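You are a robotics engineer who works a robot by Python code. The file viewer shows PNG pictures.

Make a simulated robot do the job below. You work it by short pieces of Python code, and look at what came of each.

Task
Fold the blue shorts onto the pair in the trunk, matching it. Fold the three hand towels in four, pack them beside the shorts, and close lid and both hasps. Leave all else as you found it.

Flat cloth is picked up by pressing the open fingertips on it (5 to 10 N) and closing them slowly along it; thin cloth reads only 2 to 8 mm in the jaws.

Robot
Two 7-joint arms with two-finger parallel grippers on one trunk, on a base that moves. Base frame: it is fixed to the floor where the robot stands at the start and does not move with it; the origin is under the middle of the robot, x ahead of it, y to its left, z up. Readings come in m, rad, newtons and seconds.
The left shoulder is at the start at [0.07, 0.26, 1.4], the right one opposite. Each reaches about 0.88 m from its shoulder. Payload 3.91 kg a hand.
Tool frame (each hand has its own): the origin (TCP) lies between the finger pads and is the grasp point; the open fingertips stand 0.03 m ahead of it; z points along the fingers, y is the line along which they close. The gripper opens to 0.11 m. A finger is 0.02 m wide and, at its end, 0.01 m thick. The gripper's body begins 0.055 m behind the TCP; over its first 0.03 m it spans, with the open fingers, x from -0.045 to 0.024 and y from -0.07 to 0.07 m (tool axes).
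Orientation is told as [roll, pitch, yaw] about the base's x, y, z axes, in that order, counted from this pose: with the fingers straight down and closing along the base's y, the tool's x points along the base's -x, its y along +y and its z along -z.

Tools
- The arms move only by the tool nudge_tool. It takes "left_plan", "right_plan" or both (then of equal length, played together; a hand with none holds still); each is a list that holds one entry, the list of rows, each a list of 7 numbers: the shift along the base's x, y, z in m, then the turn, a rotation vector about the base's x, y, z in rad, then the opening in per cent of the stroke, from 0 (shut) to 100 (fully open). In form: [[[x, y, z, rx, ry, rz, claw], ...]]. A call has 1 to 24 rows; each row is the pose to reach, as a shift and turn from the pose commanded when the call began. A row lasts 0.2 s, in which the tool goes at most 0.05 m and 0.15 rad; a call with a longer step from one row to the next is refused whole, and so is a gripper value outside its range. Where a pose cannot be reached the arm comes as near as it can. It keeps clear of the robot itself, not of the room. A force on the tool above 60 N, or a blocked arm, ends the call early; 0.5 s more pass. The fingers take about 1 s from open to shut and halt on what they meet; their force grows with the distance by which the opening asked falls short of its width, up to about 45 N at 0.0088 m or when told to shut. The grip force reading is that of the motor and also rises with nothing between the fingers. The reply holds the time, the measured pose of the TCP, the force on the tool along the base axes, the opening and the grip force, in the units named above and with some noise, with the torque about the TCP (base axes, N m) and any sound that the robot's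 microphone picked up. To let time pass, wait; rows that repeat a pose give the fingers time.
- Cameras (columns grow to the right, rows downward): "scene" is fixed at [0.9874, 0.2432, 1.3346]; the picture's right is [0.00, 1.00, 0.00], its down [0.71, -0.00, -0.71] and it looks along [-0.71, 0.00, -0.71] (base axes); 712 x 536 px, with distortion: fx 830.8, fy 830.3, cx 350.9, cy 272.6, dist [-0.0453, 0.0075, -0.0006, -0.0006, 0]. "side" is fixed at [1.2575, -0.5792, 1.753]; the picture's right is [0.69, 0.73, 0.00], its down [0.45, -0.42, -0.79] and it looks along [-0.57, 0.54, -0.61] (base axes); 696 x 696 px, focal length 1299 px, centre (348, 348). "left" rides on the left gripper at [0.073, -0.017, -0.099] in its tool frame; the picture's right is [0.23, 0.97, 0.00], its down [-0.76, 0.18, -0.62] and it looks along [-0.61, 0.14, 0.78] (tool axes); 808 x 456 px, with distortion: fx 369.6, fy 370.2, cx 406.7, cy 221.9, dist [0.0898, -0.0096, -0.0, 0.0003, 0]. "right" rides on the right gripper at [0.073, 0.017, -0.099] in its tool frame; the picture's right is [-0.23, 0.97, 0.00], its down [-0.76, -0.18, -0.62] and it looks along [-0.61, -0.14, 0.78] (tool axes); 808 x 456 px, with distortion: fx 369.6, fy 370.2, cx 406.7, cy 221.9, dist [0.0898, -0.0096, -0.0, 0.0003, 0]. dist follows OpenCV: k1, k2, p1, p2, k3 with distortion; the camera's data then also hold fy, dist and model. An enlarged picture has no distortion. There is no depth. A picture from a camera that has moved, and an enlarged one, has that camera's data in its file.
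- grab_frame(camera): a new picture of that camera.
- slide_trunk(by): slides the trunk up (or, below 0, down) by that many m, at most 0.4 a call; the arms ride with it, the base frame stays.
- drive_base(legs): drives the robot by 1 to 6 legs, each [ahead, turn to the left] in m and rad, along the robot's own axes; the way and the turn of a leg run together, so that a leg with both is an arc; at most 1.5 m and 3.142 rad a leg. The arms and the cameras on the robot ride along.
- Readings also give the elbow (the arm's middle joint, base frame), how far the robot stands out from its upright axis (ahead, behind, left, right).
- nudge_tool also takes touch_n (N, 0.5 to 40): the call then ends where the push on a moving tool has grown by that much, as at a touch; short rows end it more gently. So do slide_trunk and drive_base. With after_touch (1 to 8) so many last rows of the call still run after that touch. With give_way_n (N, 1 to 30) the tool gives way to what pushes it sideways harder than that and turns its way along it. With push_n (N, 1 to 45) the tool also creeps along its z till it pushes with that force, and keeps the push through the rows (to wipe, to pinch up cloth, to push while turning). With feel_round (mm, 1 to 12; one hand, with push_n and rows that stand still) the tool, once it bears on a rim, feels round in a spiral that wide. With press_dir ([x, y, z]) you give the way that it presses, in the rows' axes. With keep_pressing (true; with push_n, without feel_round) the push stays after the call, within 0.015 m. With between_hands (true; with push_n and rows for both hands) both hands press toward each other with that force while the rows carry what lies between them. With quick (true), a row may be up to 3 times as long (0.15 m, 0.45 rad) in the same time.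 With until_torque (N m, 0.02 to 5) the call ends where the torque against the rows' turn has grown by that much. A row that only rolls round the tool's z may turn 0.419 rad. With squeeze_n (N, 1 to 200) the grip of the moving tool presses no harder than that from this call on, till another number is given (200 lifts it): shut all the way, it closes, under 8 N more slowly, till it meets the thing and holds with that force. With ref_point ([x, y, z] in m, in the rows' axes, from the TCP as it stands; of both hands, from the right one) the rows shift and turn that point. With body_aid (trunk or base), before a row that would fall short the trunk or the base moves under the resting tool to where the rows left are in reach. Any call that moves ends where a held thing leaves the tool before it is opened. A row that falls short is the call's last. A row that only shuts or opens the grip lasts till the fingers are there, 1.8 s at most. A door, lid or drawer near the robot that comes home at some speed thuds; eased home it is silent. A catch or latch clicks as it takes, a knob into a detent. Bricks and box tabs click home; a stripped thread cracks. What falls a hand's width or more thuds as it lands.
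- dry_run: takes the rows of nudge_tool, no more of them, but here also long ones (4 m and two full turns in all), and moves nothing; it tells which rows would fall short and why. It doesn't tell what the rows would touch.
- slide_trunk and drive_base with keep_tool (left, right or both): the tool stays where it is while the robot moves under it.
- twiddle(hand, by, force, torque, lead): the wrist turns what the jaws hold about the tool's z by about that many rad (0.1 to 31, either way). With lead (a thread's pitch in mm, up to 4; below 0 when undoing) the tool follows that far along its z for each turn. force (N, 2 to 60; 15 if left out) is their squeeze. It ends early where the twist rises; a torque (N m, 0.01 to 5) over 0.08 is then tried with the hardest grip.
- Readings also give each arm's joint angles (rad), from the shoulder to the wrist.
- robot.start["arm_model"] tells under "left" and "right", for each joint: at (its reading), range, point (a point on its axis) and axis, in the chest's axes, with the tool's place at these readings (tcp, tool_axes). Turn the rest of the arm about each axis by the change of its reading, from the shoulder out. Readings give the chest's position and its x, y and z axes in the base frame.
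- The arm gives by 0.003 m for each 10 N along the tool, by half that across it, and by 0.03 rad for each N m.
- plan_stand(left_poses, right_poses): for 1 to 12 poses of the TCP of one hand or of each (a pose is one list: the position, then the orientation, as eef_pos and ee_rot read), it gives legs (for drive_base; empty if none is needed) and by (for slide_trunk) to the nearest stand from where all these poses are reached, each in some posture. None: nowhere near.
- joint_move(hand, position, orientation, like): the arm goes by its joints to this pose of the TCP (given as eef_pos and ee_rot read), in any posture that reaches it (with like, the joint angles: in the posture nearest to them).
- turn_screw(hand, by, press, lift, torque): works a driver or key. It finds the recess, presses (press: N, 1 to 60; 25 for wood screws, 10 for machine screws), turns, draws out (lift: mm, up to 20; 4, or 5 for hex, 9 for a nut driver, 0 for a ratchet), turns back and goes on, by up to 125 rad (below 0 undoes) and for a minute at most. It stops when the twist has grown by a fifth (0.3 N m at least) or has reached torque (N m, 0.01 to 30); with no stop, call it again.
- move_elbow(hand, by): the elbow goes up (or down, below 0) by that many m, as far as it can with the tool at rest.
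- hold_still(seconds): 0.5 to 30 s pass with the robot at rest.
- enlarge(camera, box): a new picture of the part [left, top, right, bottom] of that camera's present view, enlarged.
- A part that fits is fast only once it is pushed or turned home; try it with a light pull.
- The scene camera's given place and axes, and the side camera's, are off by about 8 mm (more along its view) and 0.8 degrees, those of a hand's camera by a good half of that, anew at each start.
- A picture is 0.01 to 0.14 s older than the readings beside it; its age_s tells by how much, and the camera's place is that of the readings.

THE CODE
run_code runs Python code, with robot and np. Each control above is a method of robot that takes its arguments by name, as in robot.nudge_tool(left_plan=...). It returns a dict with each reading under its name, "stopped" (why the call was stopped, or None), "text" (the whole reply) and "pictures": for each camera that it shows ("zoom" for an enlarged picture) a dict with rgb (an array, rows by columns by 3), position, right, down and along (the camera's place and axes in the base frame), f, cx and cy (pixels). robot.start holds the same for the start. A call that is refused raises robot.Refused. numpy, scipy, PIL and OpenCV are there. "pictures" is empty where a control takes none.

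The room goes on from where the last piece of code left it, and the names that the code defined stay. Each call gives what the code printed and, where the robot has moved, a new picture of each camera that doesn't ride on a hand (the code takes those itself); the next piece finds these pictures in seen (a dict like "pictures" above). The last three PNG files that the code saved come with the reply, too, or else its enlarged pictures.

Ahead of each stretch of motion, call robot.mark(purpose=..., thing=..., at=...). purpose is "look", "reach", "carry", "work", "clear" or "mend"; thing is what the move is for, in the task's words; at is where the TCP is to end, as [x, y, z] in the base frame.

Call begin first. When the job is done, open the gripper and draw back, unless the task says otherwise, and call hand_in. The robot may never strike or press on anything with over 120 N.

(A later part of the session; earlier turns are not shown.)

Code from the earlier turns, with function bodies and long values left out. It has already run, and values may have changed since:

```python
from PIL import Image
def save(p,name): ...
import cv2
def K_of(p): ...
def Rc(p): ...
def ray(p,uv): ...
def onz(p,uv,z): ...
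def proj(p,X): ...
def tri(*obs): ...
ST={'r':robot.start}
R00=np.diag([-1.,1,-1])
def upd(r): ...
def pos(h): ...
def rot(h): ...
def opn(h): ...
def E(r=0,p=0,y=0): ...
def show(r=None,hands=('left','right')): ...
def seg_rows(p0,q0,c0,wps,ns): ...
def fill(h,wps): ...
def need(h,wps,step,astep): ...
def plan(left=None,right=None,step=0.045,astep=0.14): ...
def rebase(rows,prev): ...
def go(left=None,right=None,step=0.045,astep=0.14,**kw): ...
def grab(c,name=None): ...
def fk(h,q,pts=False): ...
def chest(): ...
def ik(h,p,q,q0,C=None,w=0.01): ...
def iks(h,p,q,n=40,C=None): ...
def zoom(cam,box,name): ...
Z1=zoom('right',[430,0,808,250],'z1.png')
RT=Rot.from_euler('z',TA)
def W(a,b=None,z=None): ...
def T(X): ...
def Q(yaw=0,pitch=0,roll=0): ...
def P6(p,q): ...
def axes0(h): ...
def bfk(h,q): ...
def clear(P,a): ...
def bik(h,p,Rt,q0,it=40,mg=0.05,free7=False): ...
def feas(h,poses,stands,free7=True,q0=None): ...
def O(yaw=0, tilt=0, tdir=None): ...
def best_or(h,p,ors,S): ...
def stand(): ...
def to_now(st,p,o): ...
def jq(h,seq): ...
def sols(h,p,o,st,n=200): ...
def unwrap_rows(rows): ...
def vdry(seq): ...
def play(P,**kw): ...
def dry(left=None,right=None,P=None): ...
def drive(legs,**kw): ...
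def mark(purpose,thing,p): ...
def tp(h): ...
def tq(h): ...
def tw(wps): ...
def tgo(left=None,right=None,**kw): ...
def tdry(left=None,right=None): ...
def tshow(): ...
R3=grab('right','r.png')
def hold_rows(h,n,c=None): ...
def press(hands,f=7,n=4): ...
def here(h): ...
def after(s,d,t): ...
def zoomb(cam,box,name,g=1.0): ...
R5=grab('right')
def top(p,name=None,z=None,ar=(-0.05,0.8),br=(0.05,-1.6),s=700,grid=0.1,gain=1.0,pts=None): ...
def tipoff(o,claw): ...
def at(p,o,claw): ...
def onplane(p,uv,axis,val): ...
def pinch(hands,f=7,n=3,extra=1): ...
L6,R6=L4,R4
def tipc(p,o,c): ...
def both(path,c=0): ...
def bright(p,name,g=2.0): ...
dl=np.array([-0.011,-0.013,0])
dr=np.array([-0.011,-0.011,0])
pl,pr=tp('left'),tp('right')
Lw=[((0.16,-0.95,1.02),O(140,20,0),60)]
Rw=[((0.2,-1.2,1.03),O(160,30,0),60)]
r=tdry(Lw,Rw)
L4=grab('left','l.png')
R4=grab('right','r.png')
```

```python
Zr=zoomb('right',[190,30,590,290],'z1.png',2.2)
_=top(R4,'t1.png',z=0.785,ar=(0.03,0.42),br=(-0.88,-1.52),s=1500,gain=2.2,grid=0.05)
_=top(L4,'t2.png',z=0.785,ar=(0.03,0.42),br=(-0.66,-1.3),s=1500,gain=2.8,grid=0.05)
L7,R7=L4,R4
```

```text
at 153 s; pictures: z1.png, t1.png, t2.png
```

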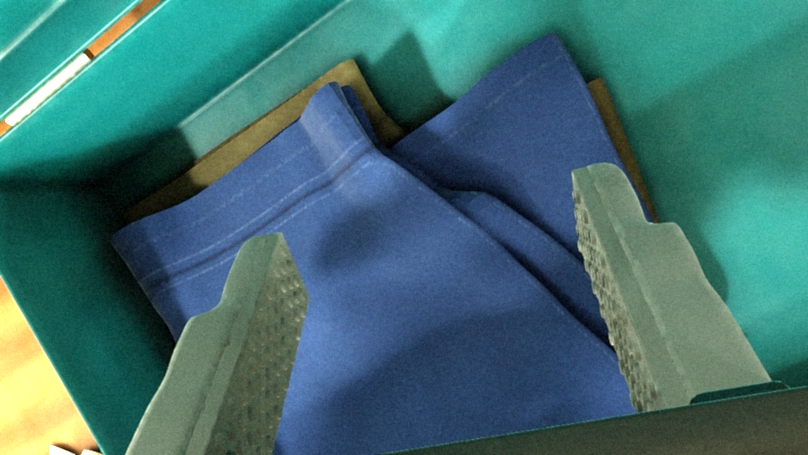

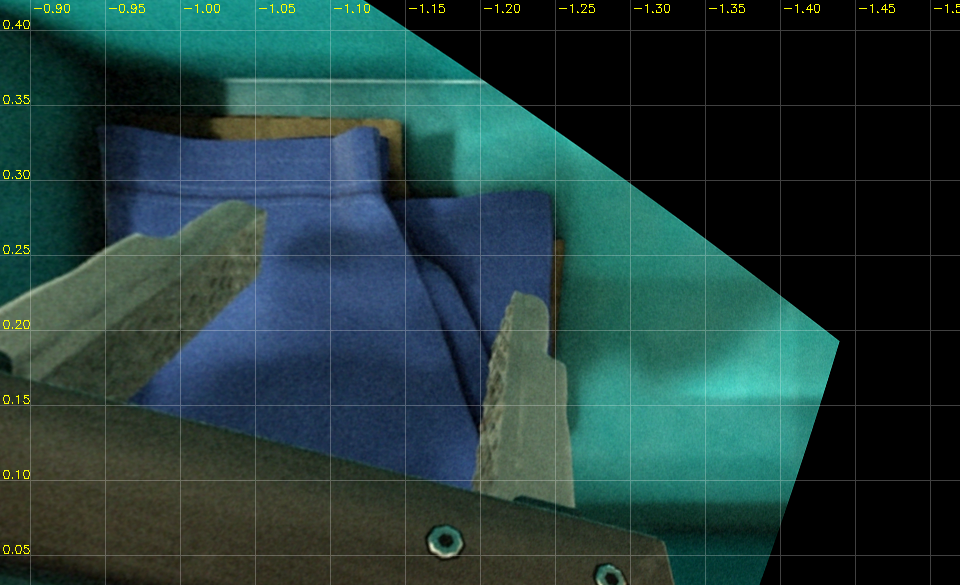

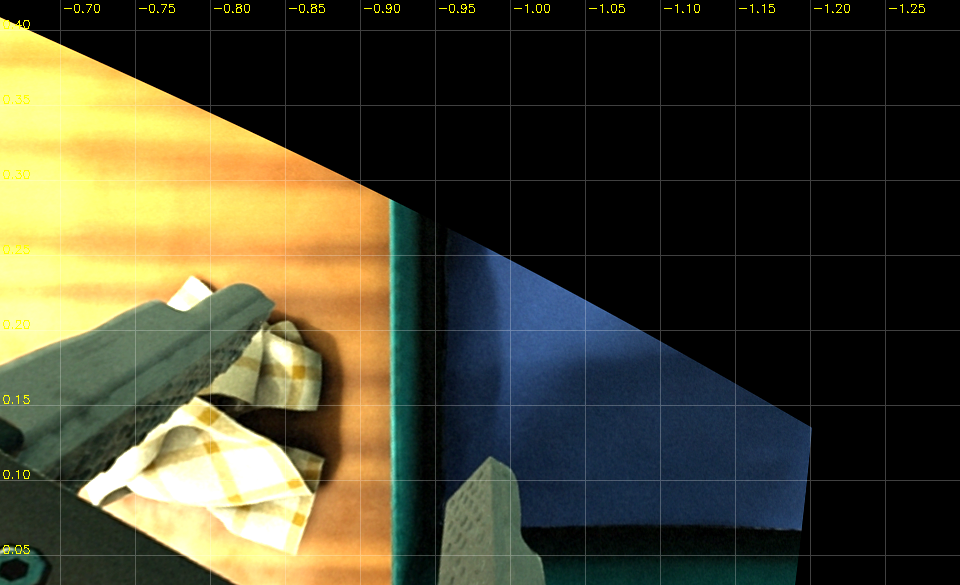

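```python
def crop(p,c,r,size=420,g=1.4,mark_pts=None):
    # virtual pinhole view of picture p centred on table point c with half width r (m)
    o=np.array(p['position']);d=W(c)-o;dist=np.linalg.norm(d);d/=dist
    up=RT.apply([1,0,0]);rt=np.cross(d,up);rt/=np.linalg.norm(rt);dn=np.cross(d,rt)
    f=size/2*dist/r;u,v=np.meshgrid(np.arange(size)-size/2,np.arange(size)-size/2)
    X=o+d+(u.ravel()[:,None]*rt+v.ravel()[:,None]*dn)/f
    uv=proj(p,X).reshape(size,size,2).astype(np.float32)
    im=np.clip(cv2.remap(p['rgb'],uv[...,0],uv[...,1],cv2.INTER_CUBIC).astype(float)*g,0,255).astype(np.uint8)
    return dict(rgb=im,position=o,right=rt,down=dn,along=d,f=f,cx=size/2,cy=size/2)
def sheet(ps,name,cols=3):
    ims=[p['rgb'] for p in ps]
    while len(ims)%cols: ims.append(np.zeros_like(ims[0]))
    Image.fromarray(np.vstack([np.hstack(ims[i:i+cols]) for i in range(0,len(ims),cols)])).save(name)
Zl=robot.enlarge(camera='left',box=[220,90,460,290])['pictures']['zoom']
CV=[crop(p,(0.14,-0.79,0.79),0.13) for p in (Z1,R5,L6,R6,Zl,R3)]
sheet(CV,'z1.png')
```

```text
at 153 s; pictures: z1.png
```

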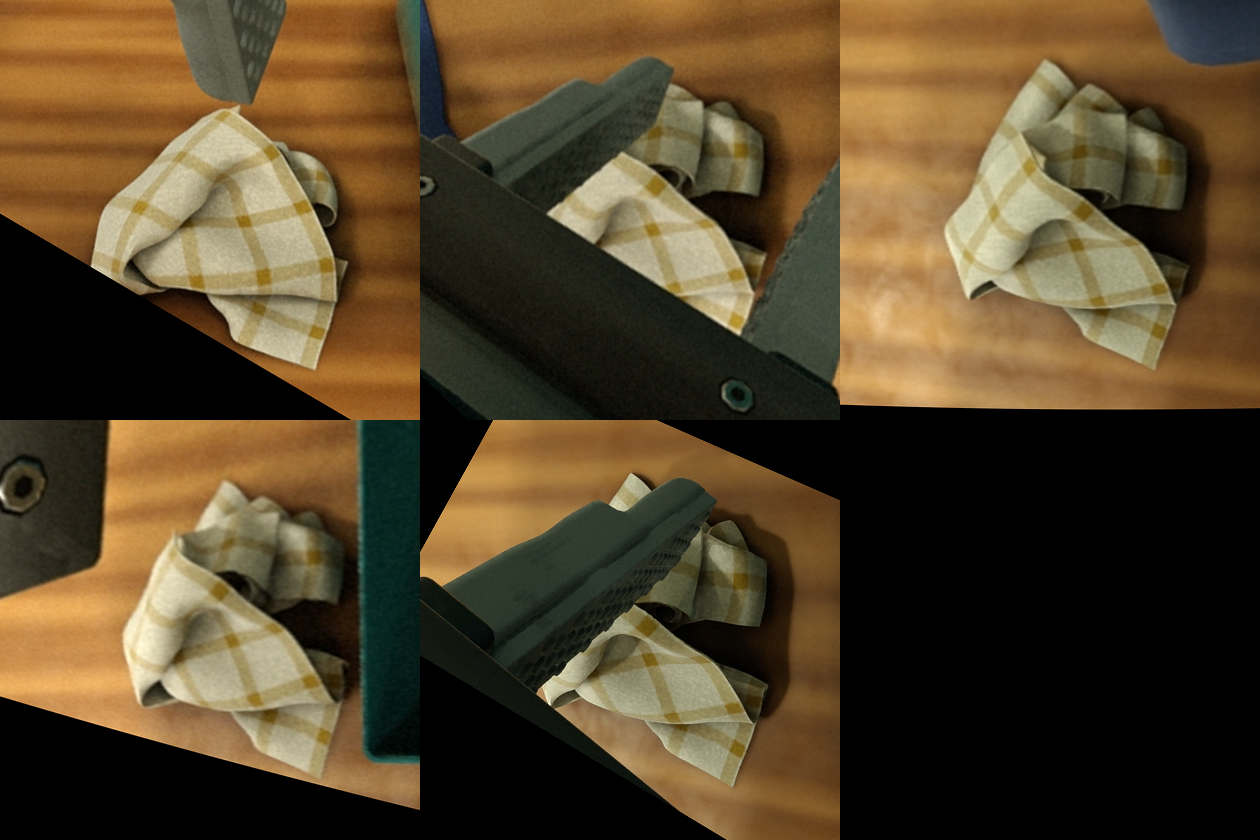

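```python
def t3(*obs):
    X,e=tri(*obs);print(T(X),e);return T(X)
A_=t3((CV[0],(237,107)),(CV[2],(182,135)),(CV[3],(178,115)))
B_=t3((CV[0],(316,369)),(CV[2],(315,368)),(CV[3],(321,356)),(CV[4],(313,366)))
F1=t3((CV[0],(334,301)),(CV[2],(334,305)),(CV[4],(333,302)))
F2=t3((CV[0],(348,262)),(CV[2],(349,266)),(CV[4],(347,265)))
g1=t3((CV[0],(263,276)),(CV[2],(257,301)),(CV[3],(252,278)),(CV[4],(263,297)))
g2=t3((CV[0],(248,219)),(CV[2],(236,244)),(CV[3],(226,222)),(CV[4],(229,239)))
g3=t3((CV[0],(306,208)),(CV[2],(246,211)),(CV[3],(218,171)))
print(np.linalg.norm(g1-g2),np.linalg.norm(A_-F1),np.linalg.norm(F1-F2),np.linalg.norm(F2-B_))
CW=[crop(p,(0.13,-0.80,0.79),0.105,size=640,g=1.5) for p in (Z1,L6,R6,Zl)]
sheet(CW,'z1.png',2)
```

```text
[ 0.1867 -0.8011  0.8382] [0.0078, 0.0089, 0.0031]
[ 0.0436 -0.8507  0.7636] [0.0022, 0.0044, 0.0073, 0.0018]
[ 0.0841 -0.8635  0.7692] [0.0004, 0.0025, 0.0022]
[ 0.1093 -0.8735  0.7748] [0.0001, 0.002, 0.0019]
[ 0.09   -0.8225  0.79  ] [0.0022, 0.005, 0.0068, 0.0038]
[ 0.1248 -0.8116  0.8025] [0.003, 0.0034, 0.0048, 0.0017]
[ 0.142  -0.8313  0.817 ] [0.0252, 0.0085, 0.0187]
0.03859970979695457 0.13847305974602828 0.02768911130852788 0.07047560271337228
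at 153 s; pictures: z1.png
```

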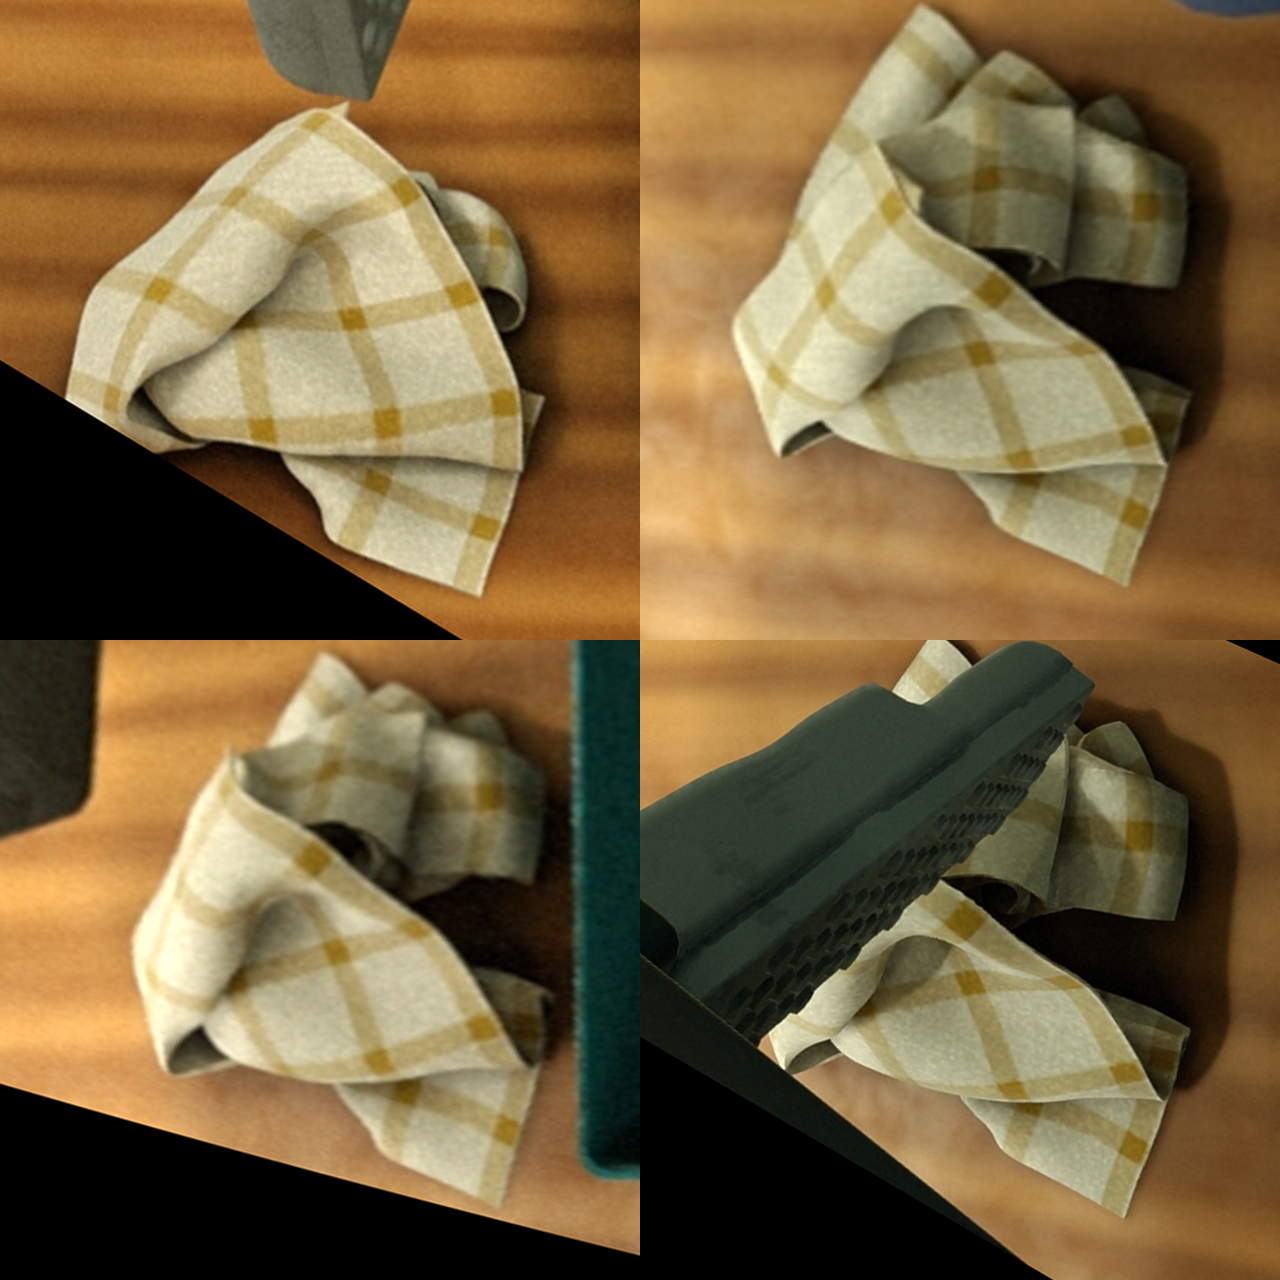

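```python
oB=O(161,15,-19)
Lw=[((0.09,-0.85,0.96),O(155,16,-15),40),at((0.055,-0.828,0.82),oB,24)]
r=tdry(Lw+[at((0.063,-0.83,0.762),oB,24)])
if 'every row' in r['text']:
    mark('reach','cream hand towel',Lw[-1][0]);tgo(Lw)
    L4=grab('left','l.png')
    _=top(L4,'t1.png',z=0.762,ar=(0.0,0.2),br=(-0.72,-0.94),s=3200,gain=1.5,grid=0.02)
```

```text
every row is in reach
t 154.8 stand [ -0.259  -0.79  -29.265   1.32 ]
  left [ 0.0565 -0.8291  0.8509] z [ 0.25 -0.08 -0.96] y [-0.33 -0.95 -0.  ] F [0.5 0.1 0.3] open 0.0263 grip 0.0 q [ 1.36 -0.16 -2.43  2.2  -1.26 -0.78  1.05]
  right [ 0.1997 -1.2004  1.0302] z [ 0.5  -0.   -0.87] y [-0.3  -0.94 -0.17] F [ 0.1 -0.7  0. ] open 0.0659 grip 0.0 q [ 1.79  0.42 -2.16  1.8  -0.69 -0.3  -0.42]
at 155 s; pictures: scene, side, l.png, t1.png
```

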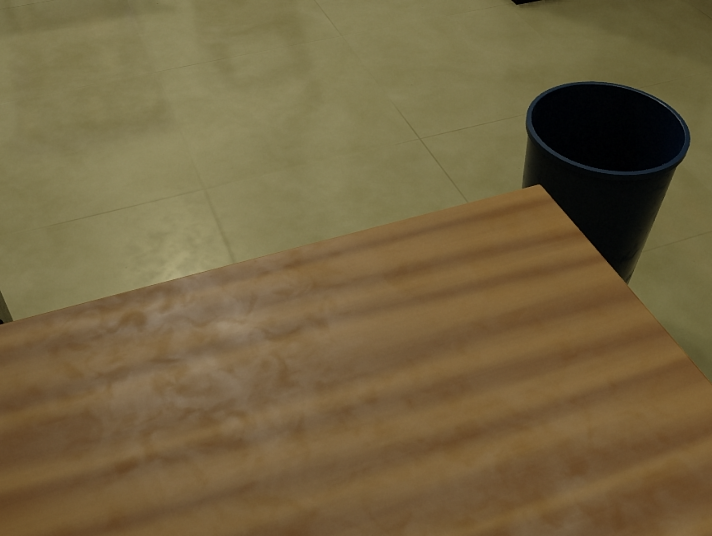

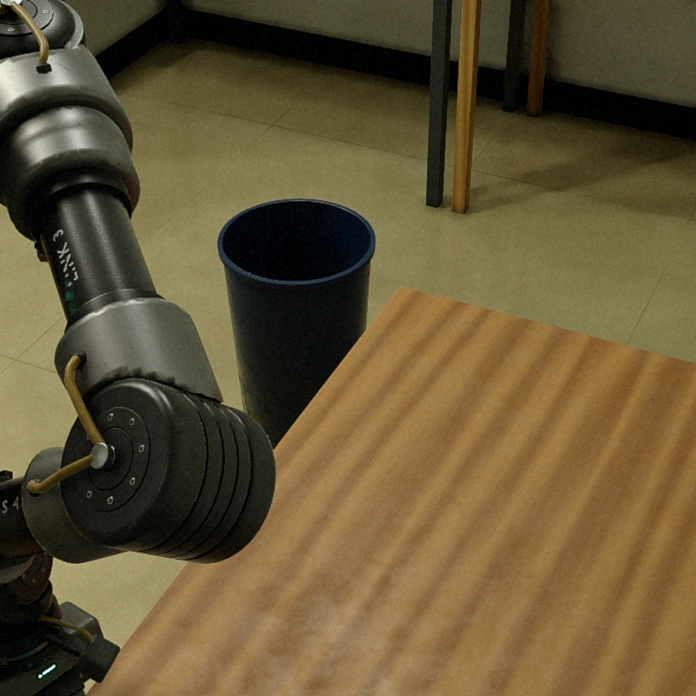

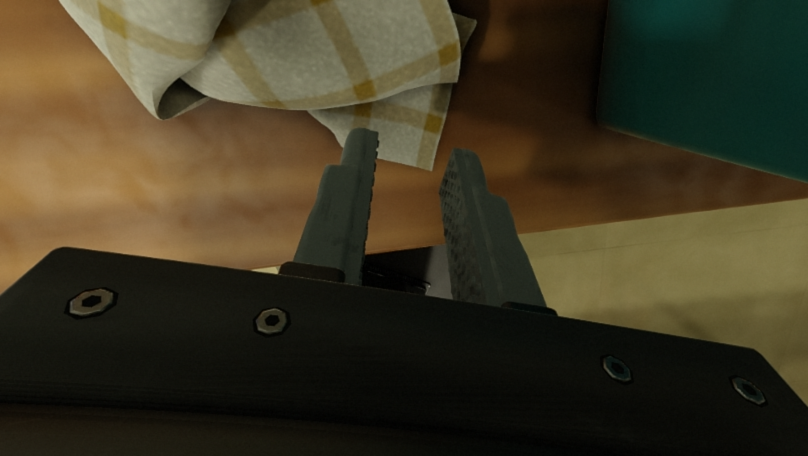

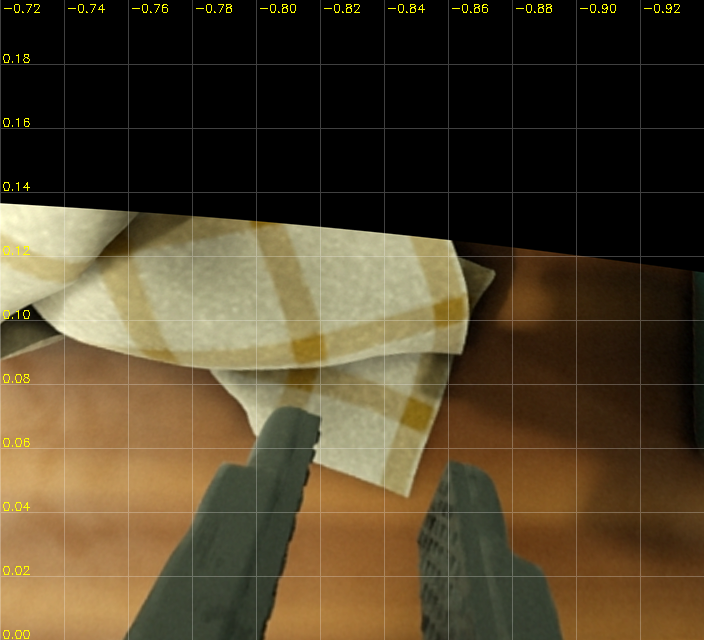

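```python
tg=at((0.0615,-0.829,0.764),oB,24)
mark('reach','cream hand towel',tg[0]);tgo([tg],step=0.02)
r=press(['left'],6,3)
mark('work','cream hand towel',tg[0])
r=pinch(['left'],6,n=1,extra=3)
L4=grab('left','l.png')
```

```text
t 155.9 stand [ -0.259  -0.79  -29.265   1.319]
  left [ 0.0633 -0.8295  0.7953] z [ 0.24 -0.08 -0.97] y [-0.33 -0.94  0.  ] F [0.4 0.  0.1] open 0.0263 grip 0.1 q [ 1.19  0.01 -2.35  2.01 -1.2  -0.87  0.71]
  right [ 0.1998 -1.2005  1.03  ] z [ 0.5  -0.   -0.87] y [-0.3  -0.94 -0.17] F [ 0.  -0.8 -0.2] open 0.0659 grip 0.1 q [ 1.79  0.42 -2.16  1.8  -0.69 -0.3  -0.42]
clock: 156.9

t 156.9 stand [ -0.26   -0.79  -29.26    1.319]
  left [ 0.0634 -0.8298  0.793 ] z [ 0.24 -0.09 -0.97] y [-0.33 -0.94  0.  ] F [0.8 0.3 7.3] open 0.0263 grip 0.1 q [ 1.18  0.01 -2.35  2.   -1.19 -0.87  0.69]
  right [ 0.1995 -1.2004  1.0302] z [ 0.5  -0.   -0.86] y [-0.3  -0.94 -0.17] F [ 0.  -0.5 -0.3] open 0.0659 grip 0.0 q [ 1.79  0.42 -2.16  1.8  -0.69 -0.3  -0.42]
t 158.8 stand [ -0.259  -0.79  -29.26    1.319]
  left [ 0.0634 -0.8299  0.793 ] z [ 0.24 -0.08 -0.97] y [-0.33 -0.94 -0.  ] F [0.7 0.6 6.7] open 0.0018 grip 44.6 q [ 1.18  0.01 -2.35  2.   -1.2  -0.87  0.7 ]
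  right [ 0.1997 -1.2006  1.03  ] z [ 0.5  -0.   -0.87] y [-0.3  -0.94 -0.17] F [ 0.1 -0.6 -0.3] open 0.0659 grip 0.1 q [ 1.79  0.42 -2.16  1.8  -0.69 -0.3  -0.42]
at 159 s; pictures: scene, side, l.png
```

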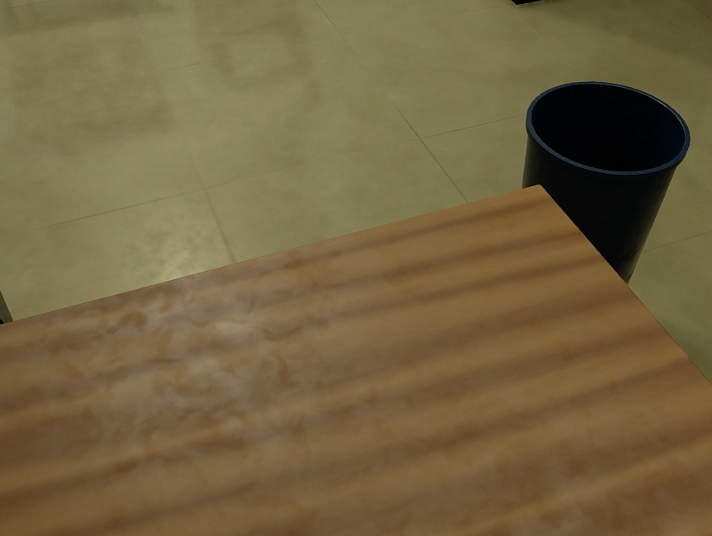

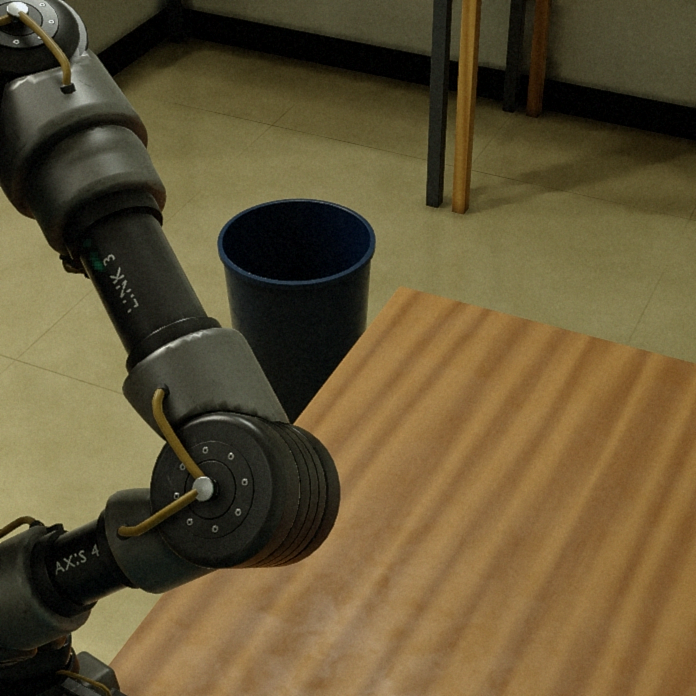

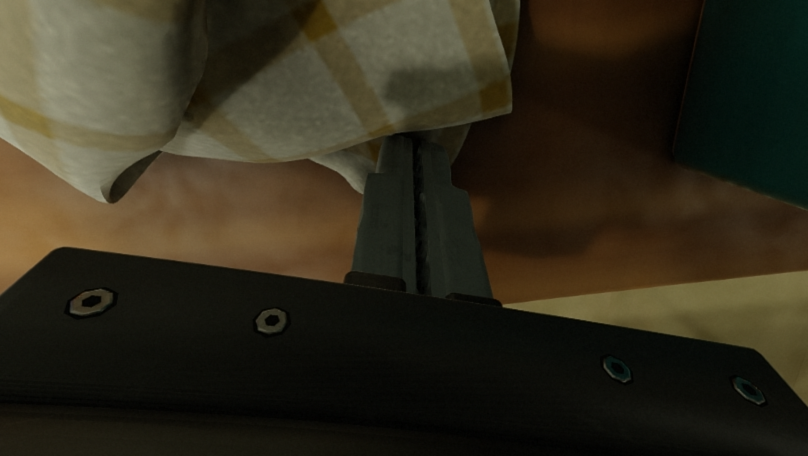

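```python
Lw=[((0.06,-0.825,0.83),None,0),((0.12,-0.80,1.0),O(160,20,-19),0),((0.22,-0.78,1.25),O(155,35,-25),0)]
Rw=[((0.195,-1.2,1.03),None,60),((0.12,-1.2,1.05),O(165,40,-5),70),((0.03,-1.2,1.08),O(165,55,0),70)]
r=tdry(Lw,Rw)
if 'every row' in r['text']:
    mark('carry','cream hand towel',Lw[-1][0]);tgo(Lw,Rw,step=0.04)
    L4=grab('left','l.png');R4=grab('right','r.png')
```

```text
left hand would fall short: row 5, 6, 7, 8, 9, 10 (row 5: joint 3, 4 at its end (1 is at the shoulder); short by 0.042 m and 0.017 rad; the last pose is in reach with the trunk moved by -0.1 m; with body_aid the robot looks for a place from which the rows are in reach)
at 159 s; pictures: scene, side
```

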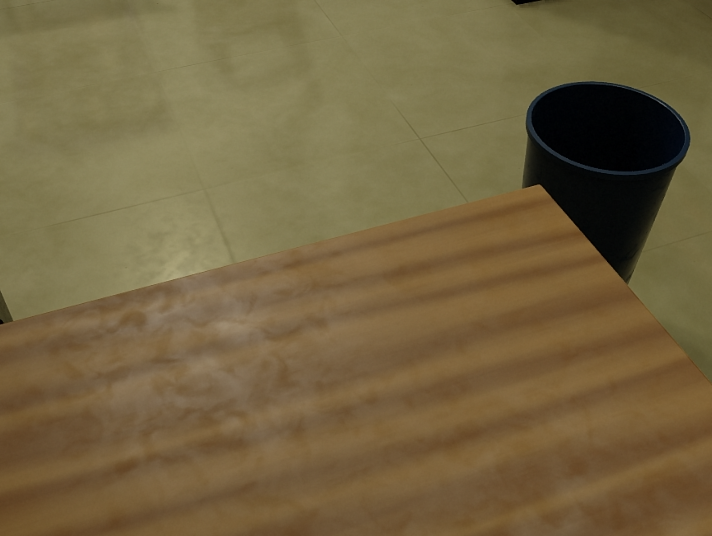

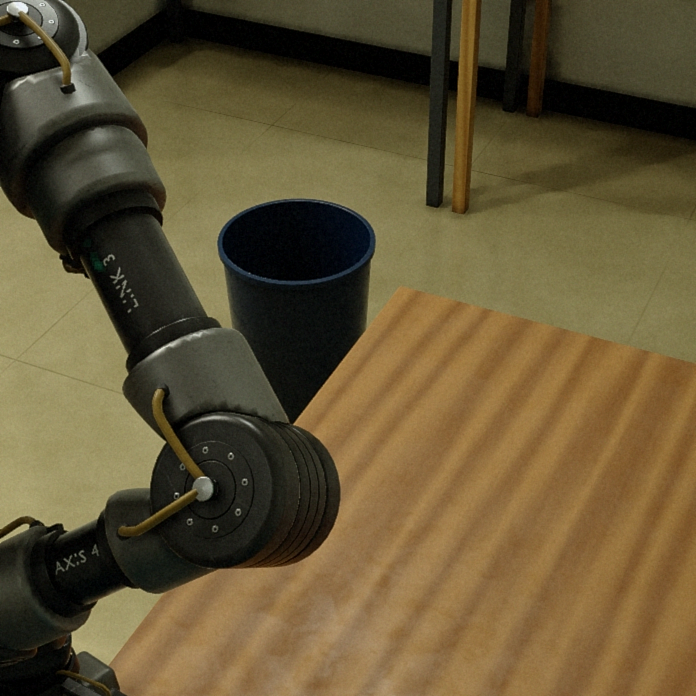

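```python
Lw=[((0.075,-0.828,0.83),O(161,12,-19),0),((0.19,-0.82,1.0),O(160,8,-19),0),((0.28,-0.82,1.23),O(155,18,-25),0)]
r=tdry(Lw,Rw)
if 'every row' in r['text']:
    mark('carry','cream hand towel',Lw[-1][0]);tgo(Lw,Rw,step=0.04)
    L4=grab('left','l.png');R4=grab('right','r.png')
```

```text
every row is in reach
t 162.1 stand [ -0.259  -0.79  -29.26    1.32 ]
  left [ 0.2797 -0.8195  1.2291] z [ 0.28 -0.14 -0.95] y [-0.42 -0.91  0.01] F [ 0.3 -0.3 -0.4] open 0.0014 grip 44.4 q [ 2.31  0.6  -2.    2.2  -1.24  0.18  0.06]
  right [ 0.0295 -1.1994  1.0799] z [ 0.82 -0.   -0.58] y [-0.15 -0.97 -0.21] F [ 0.1 -0.9 -0.1] open 0.077 grip 0.1 q [ 1.52  1.08 -2.01  2.51 -0.21 -0.93 -1.18]
at 163 s; pictures: scene, side, l.png, r.png
```

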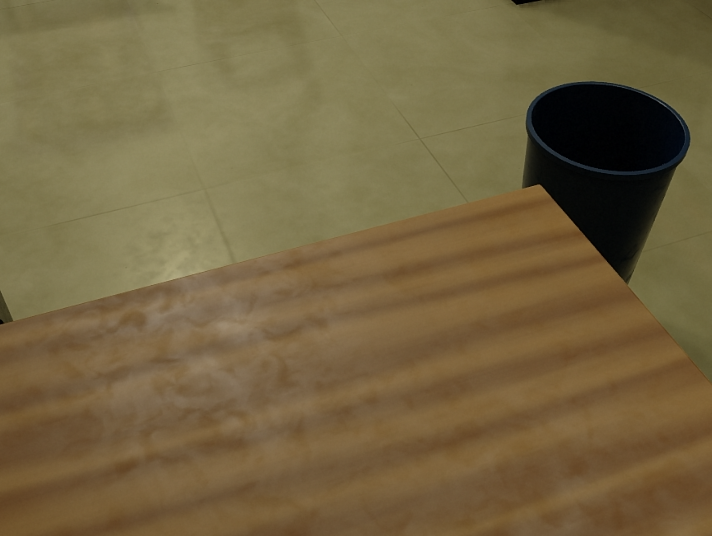

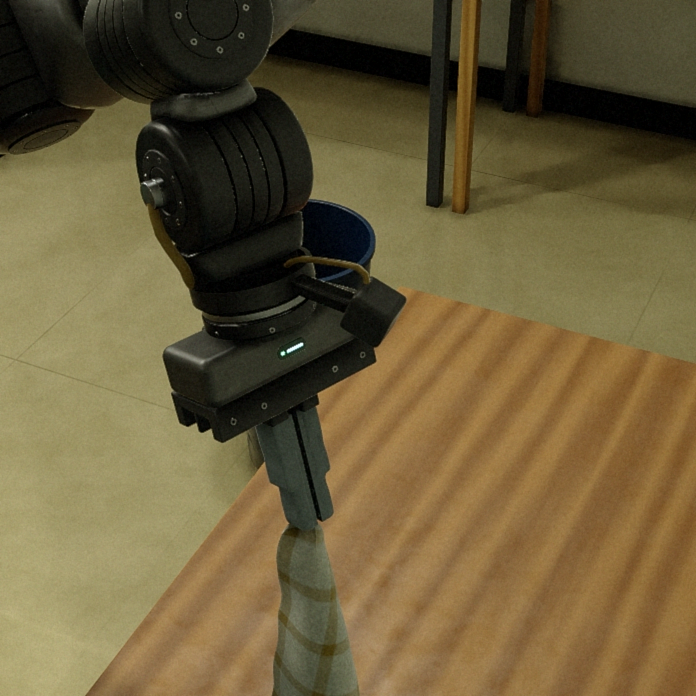

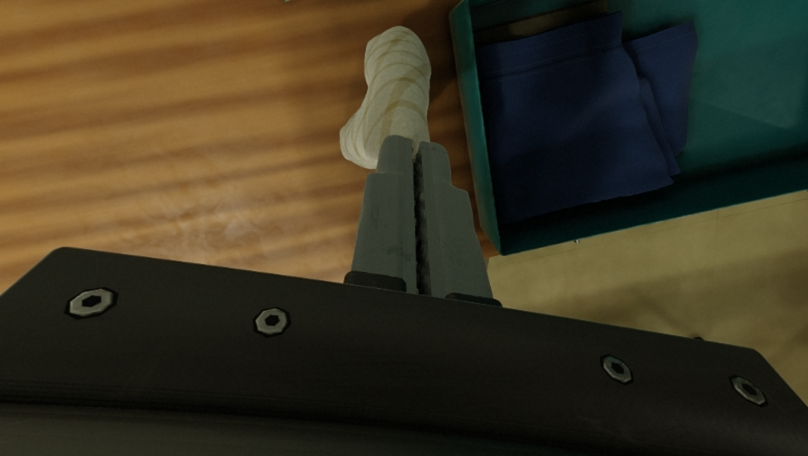

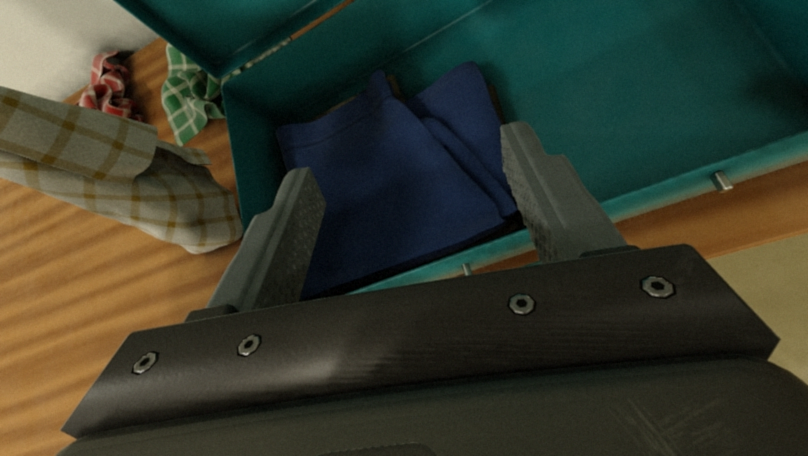

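```python
mark('carry','cream hand towel',(0.16,-0.44,1.23))
drive([(0,44)]);drive([(0,20)],keep_tool='left');tshow()
L4=grab('left','l.png');R4=grab('right','r.png')
```

```text
drive None [-0.2593 -0.7893 14.9778  1.3198]
drive None [-0.2589 -0.7898 34.8318  1.3208]
t 169.5 stand [-0.259 -0.79  34.832  1.321]
  left [ 0.1494 -0.4364  1.2286] z [ 0.29  0.09 -0.95] y [ 0.33 -0.94  0.01] F [ 0.5  0.2 -0.2] open 0.0014 grip 45.3 q [ 2.19  0.19 -1.91  1.81 -1.14  0.23 -0.19]
  right [ 0.2358 -0.7082  1.0806] z [ 0.35  0.73 -0.58] y [ 0.81 -0.55 -0.21] F [ 0.8 -0.5 -0.2] open 0.077 grip 0.2 q [ 1.51  1.08 -2.    2.51 -0.23 -0.92 -1.16]
at 170 s; pictures: scene, side, l.png, r.png
```

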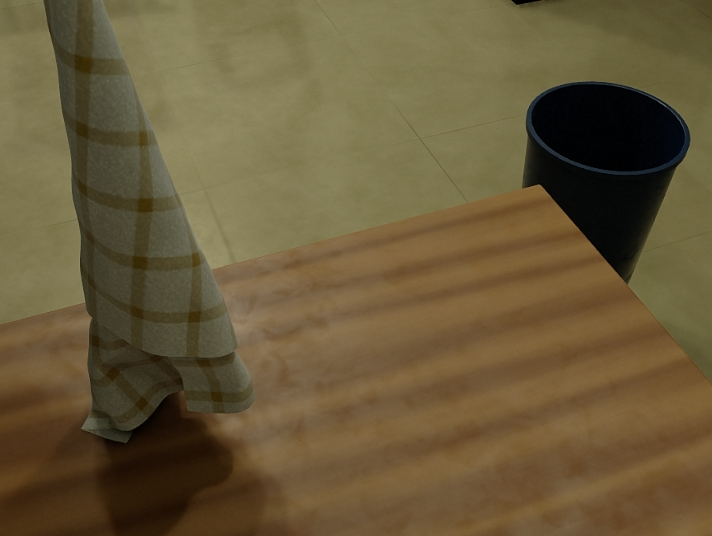

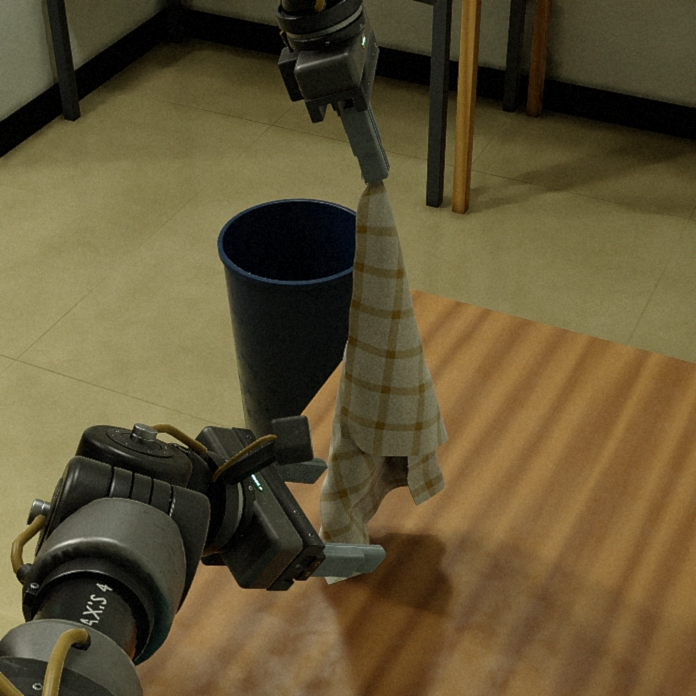

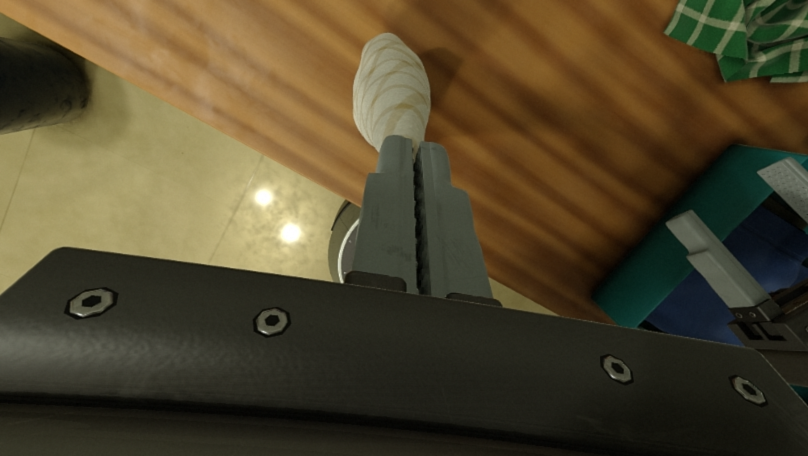

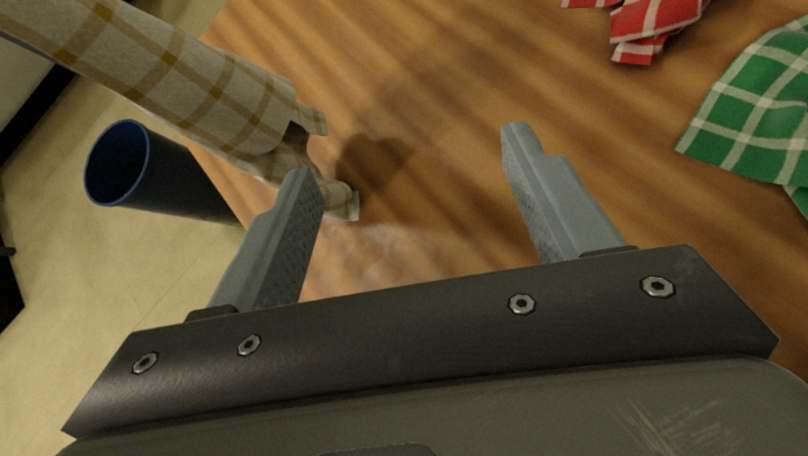

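```python
Za=zoomb('scene',[10,230,330,470],'z1.png',2.4);Zb=zoomb('side',[260,340,510,590],'z2.png',1.9);Zc=zoomb('right',[150,40,400,240],'z3.png',1.9)
```

```text
at 171 s; pictures: z1.png, z2.png, z3.png
```

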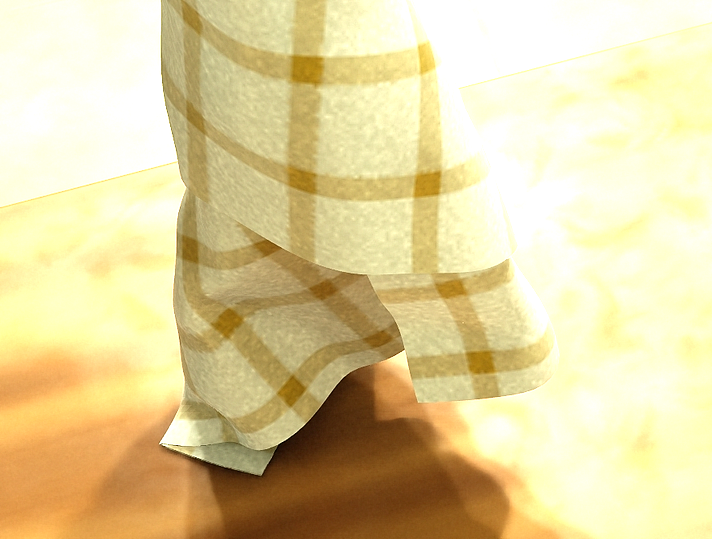

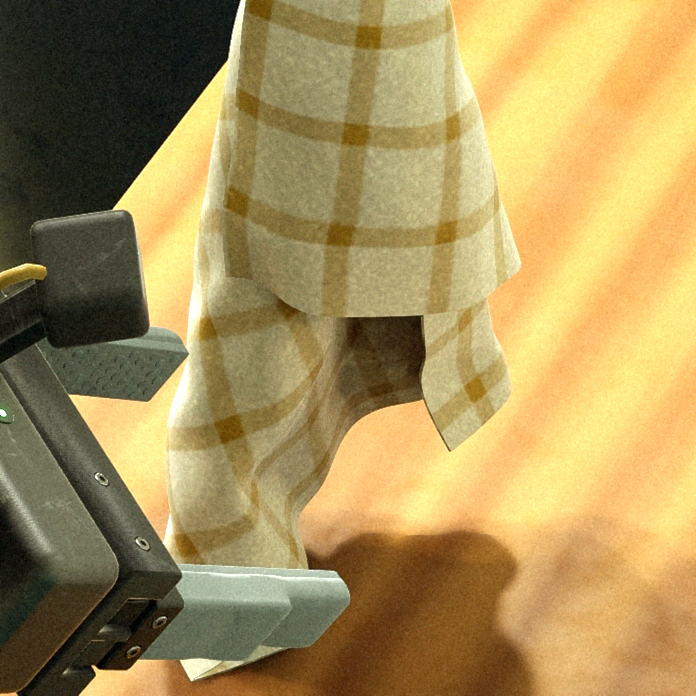

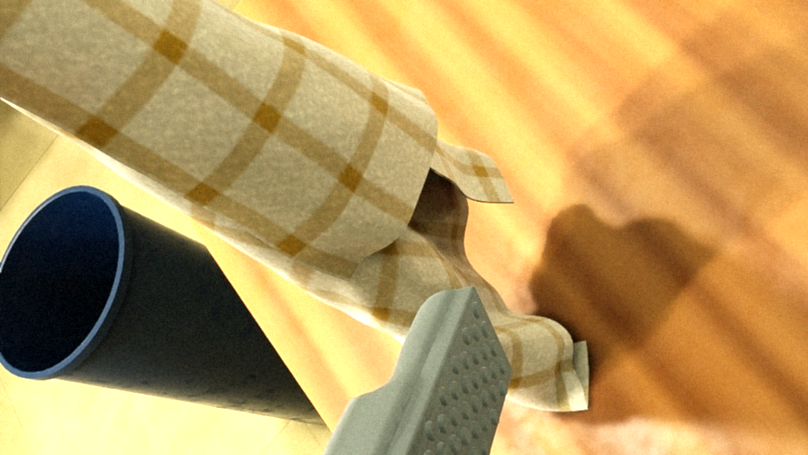

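```python
C1=t3((Za,(416,402)),(Zb,(449,451)),(Zc,(513,203)))
C1a=t3((Za,(480,363)),(Zb,(476,391)),(Zc,(479,171)))
C2=t3((Za,(186,186)),(Zb,(226,276)),(Zc,(350,278)))
C3=t3((Za,(262,475)),(Zc,(587,341)))
g=t3((Za,(302,180)),(Zb,(337,235)),(Zc,(349,178)));g2=t3((Za,(305,68)),(Zb,(354,134)),(Zc,(266,119)))
tip=tp('left')+0.03*(tq('left').as_matrix()@R00)[:,2];print(tip,[np.linalg.norm(c-tip) for c in (C1,C2,C3)],np.linalg.norm(g-g2))
e1=t3((Za,(404,350)),(Zb,(421,385)),(Zc,(468,197)))
e2=t3((Za,(485,399)),(Zb,(495,418)),(Zc,(498,167)))
```

```text
[ 0.2069 -0.4263  0.8208] [0.0007, 0.005, 0.0056]
[ 0.2072 -0.403   0.8316] [0.0004, 0.0054, 0.0058]
[ 0.1463 -0.474   0.9111] [0.0168, 0.0067, 0.0119]
[ 0.1745 -0.483   0.7658] [0.0027, 0.0027]
[ 0.174  -0.4417  0.9197] [0.0102, 0.0062, 0.0094]
[ 0.1751 -0.4343  0.9624] [0.0072, 0.0055, 0.0084]
[ 0.1581 -0.4335  1.2   ] [np.float64(0.3824565798556618), np.float64(0.2920134331400294), np.float64(0.43738140100067946)] 0.04340845281345941
[ 0.1962 -0.4243  0.8444] [0.0058, 0.0032, 0.0077]
[ 0.2158 -0.4043  0.8231] [0.0007, 0.0059, 0.0066]
at 171 s; pictures: none, as the robot has not moved
```

```python
oG=O(180+92,70,92)
zG=(oG.as_matrix()@R00)[:,2];print(zG,(oG.as_matrix()@R00)[:,0])
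tipG=np.array([0.210,-0.398,0.832])
Rw=[tipc(tipG-0.16*zG+[0.005,0,0.03],O(268,67,88),45),tipc(tipG-0.075*zG,oG,40)]
r=tdry(None,Rw+[tipc(tipG,oG,40)])
if 'every row' in r['text']:
    mark('reach','cream hand towel',Rw[-1][0]);tgo(None,Rw,step=0.04)
    print(T(ST['r']['right_elbow']))
    R4=grab('right','r.png')
```

```text
[-0.0328  0.9391 -0.342 ] [-0.0119  0.3418  0.9397]
every row is in reach
t 173.4 stand [-0.259 -0.789 34.802  1.321]
  left [ 0.1493 -0.4357  1.2285] z [ 0.29  0.09 -0.95] y [ 0.33 -0.94  0.01] F [ 0.1  0.3 -0.2] open 0.0014 grip 45.1 q [ 2.19  0.19 -1.91  1.81 -1.14  0.23 -0.19]
  right [ 0.2134 -0.4962  0.868 ] z [-0.03  0.94 -0.34] y [ 1.    0.04 -0.  ] F [ 0.5 -1.1 -0.9] open 0.0428 grip 0.0 q [ 0.91  0.48 -1.85  1.45  0.32 -0.06 -2.08]
[ 0.2545 -0.9311  1.101 ]
at 174 s; pictures: scene, side, r.png
```

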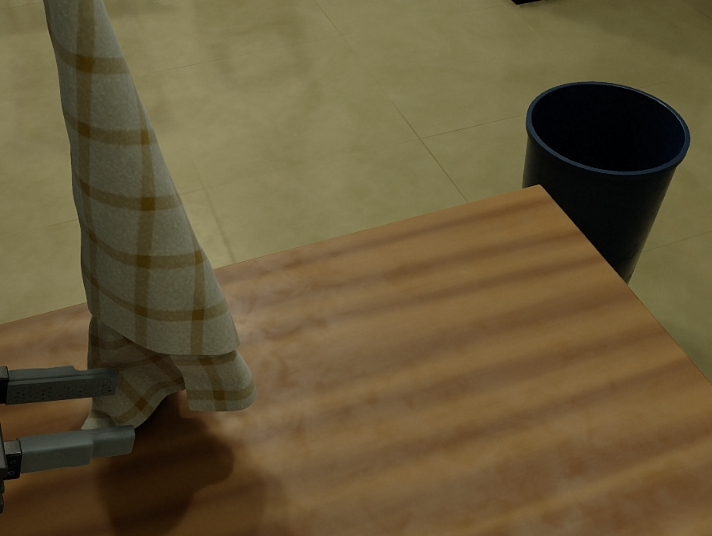

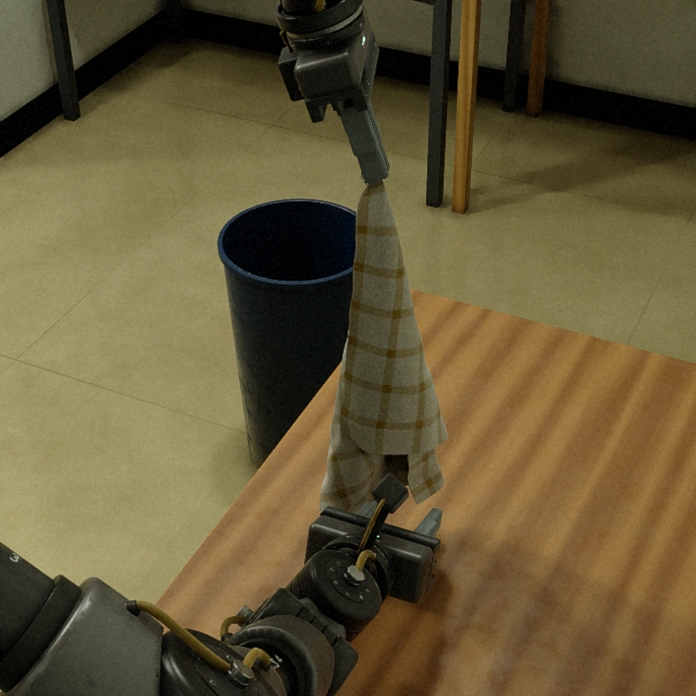

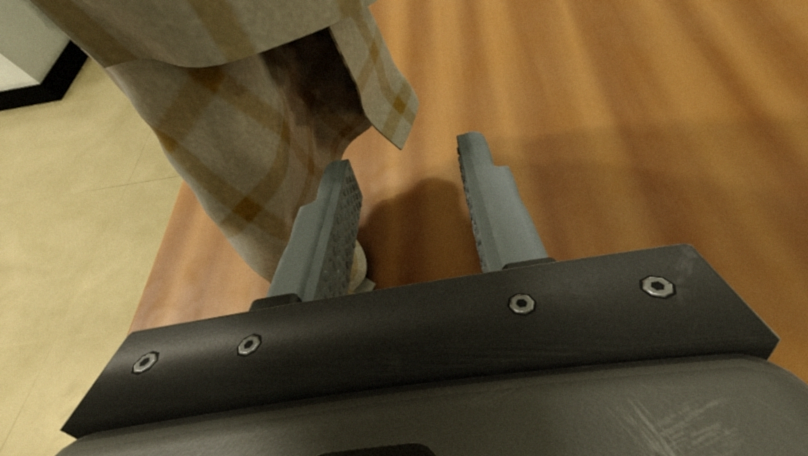

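```python
S=seen['scene'];D=seen['side']
C1=t3((R4,(401,149)),(S,(188,412)));_=t3((R4,(401,149)),(D,(417,504)));C1a=t3((R4,(400,102)),(S,(217,394)))
tipG=np.array([C1[0]+0.002,C1[1]+0.027,C1[2]+0.010])
mark('reach','cream hand towel',tipG-0.03*zG)
tgo(None,[tipc(tipG-0.03*zG+[0,0,-0.002],oG,40),tipc(tipG,oG,38)],step=0.025)
R4=grab('right','z1.png')
```

```text
[ 0.2069 -0.4318  0.8263] [0.0031, 0.0031]
[ 0.2015 -0.4194  0.8089] [0.005, 0.005]
[ 0.2088 -0.409   0.8378] [0.0018, 0.0018]
t 175.2 stand [-0.259 -0.79  34.798  1.32 ]
  left [ 0.1493 -0.4365  1.2288] z [ 0.29  0.09 -0.95] y [ 0.33 -0.94  0.01] F [ 0.2 -0.2 -0.3] open 0.0014 grip 45.0 q [ 2.19  0.19 -1.91  1.81 -1.14  0.23 -0.19]
  right [ 0.2099 -0.433   0.8462] z [-0.04  0.94 -0.34] y [ 1.    0.04 -0.  ] F [ 0.5 -1.5 -0.9] open 0.0428 grip 0.1 q [ 0.9   0.29 -1.84  1.19  0.3   0.   -2.02]
at 175 s; pictures: scene, side, z1.png
```

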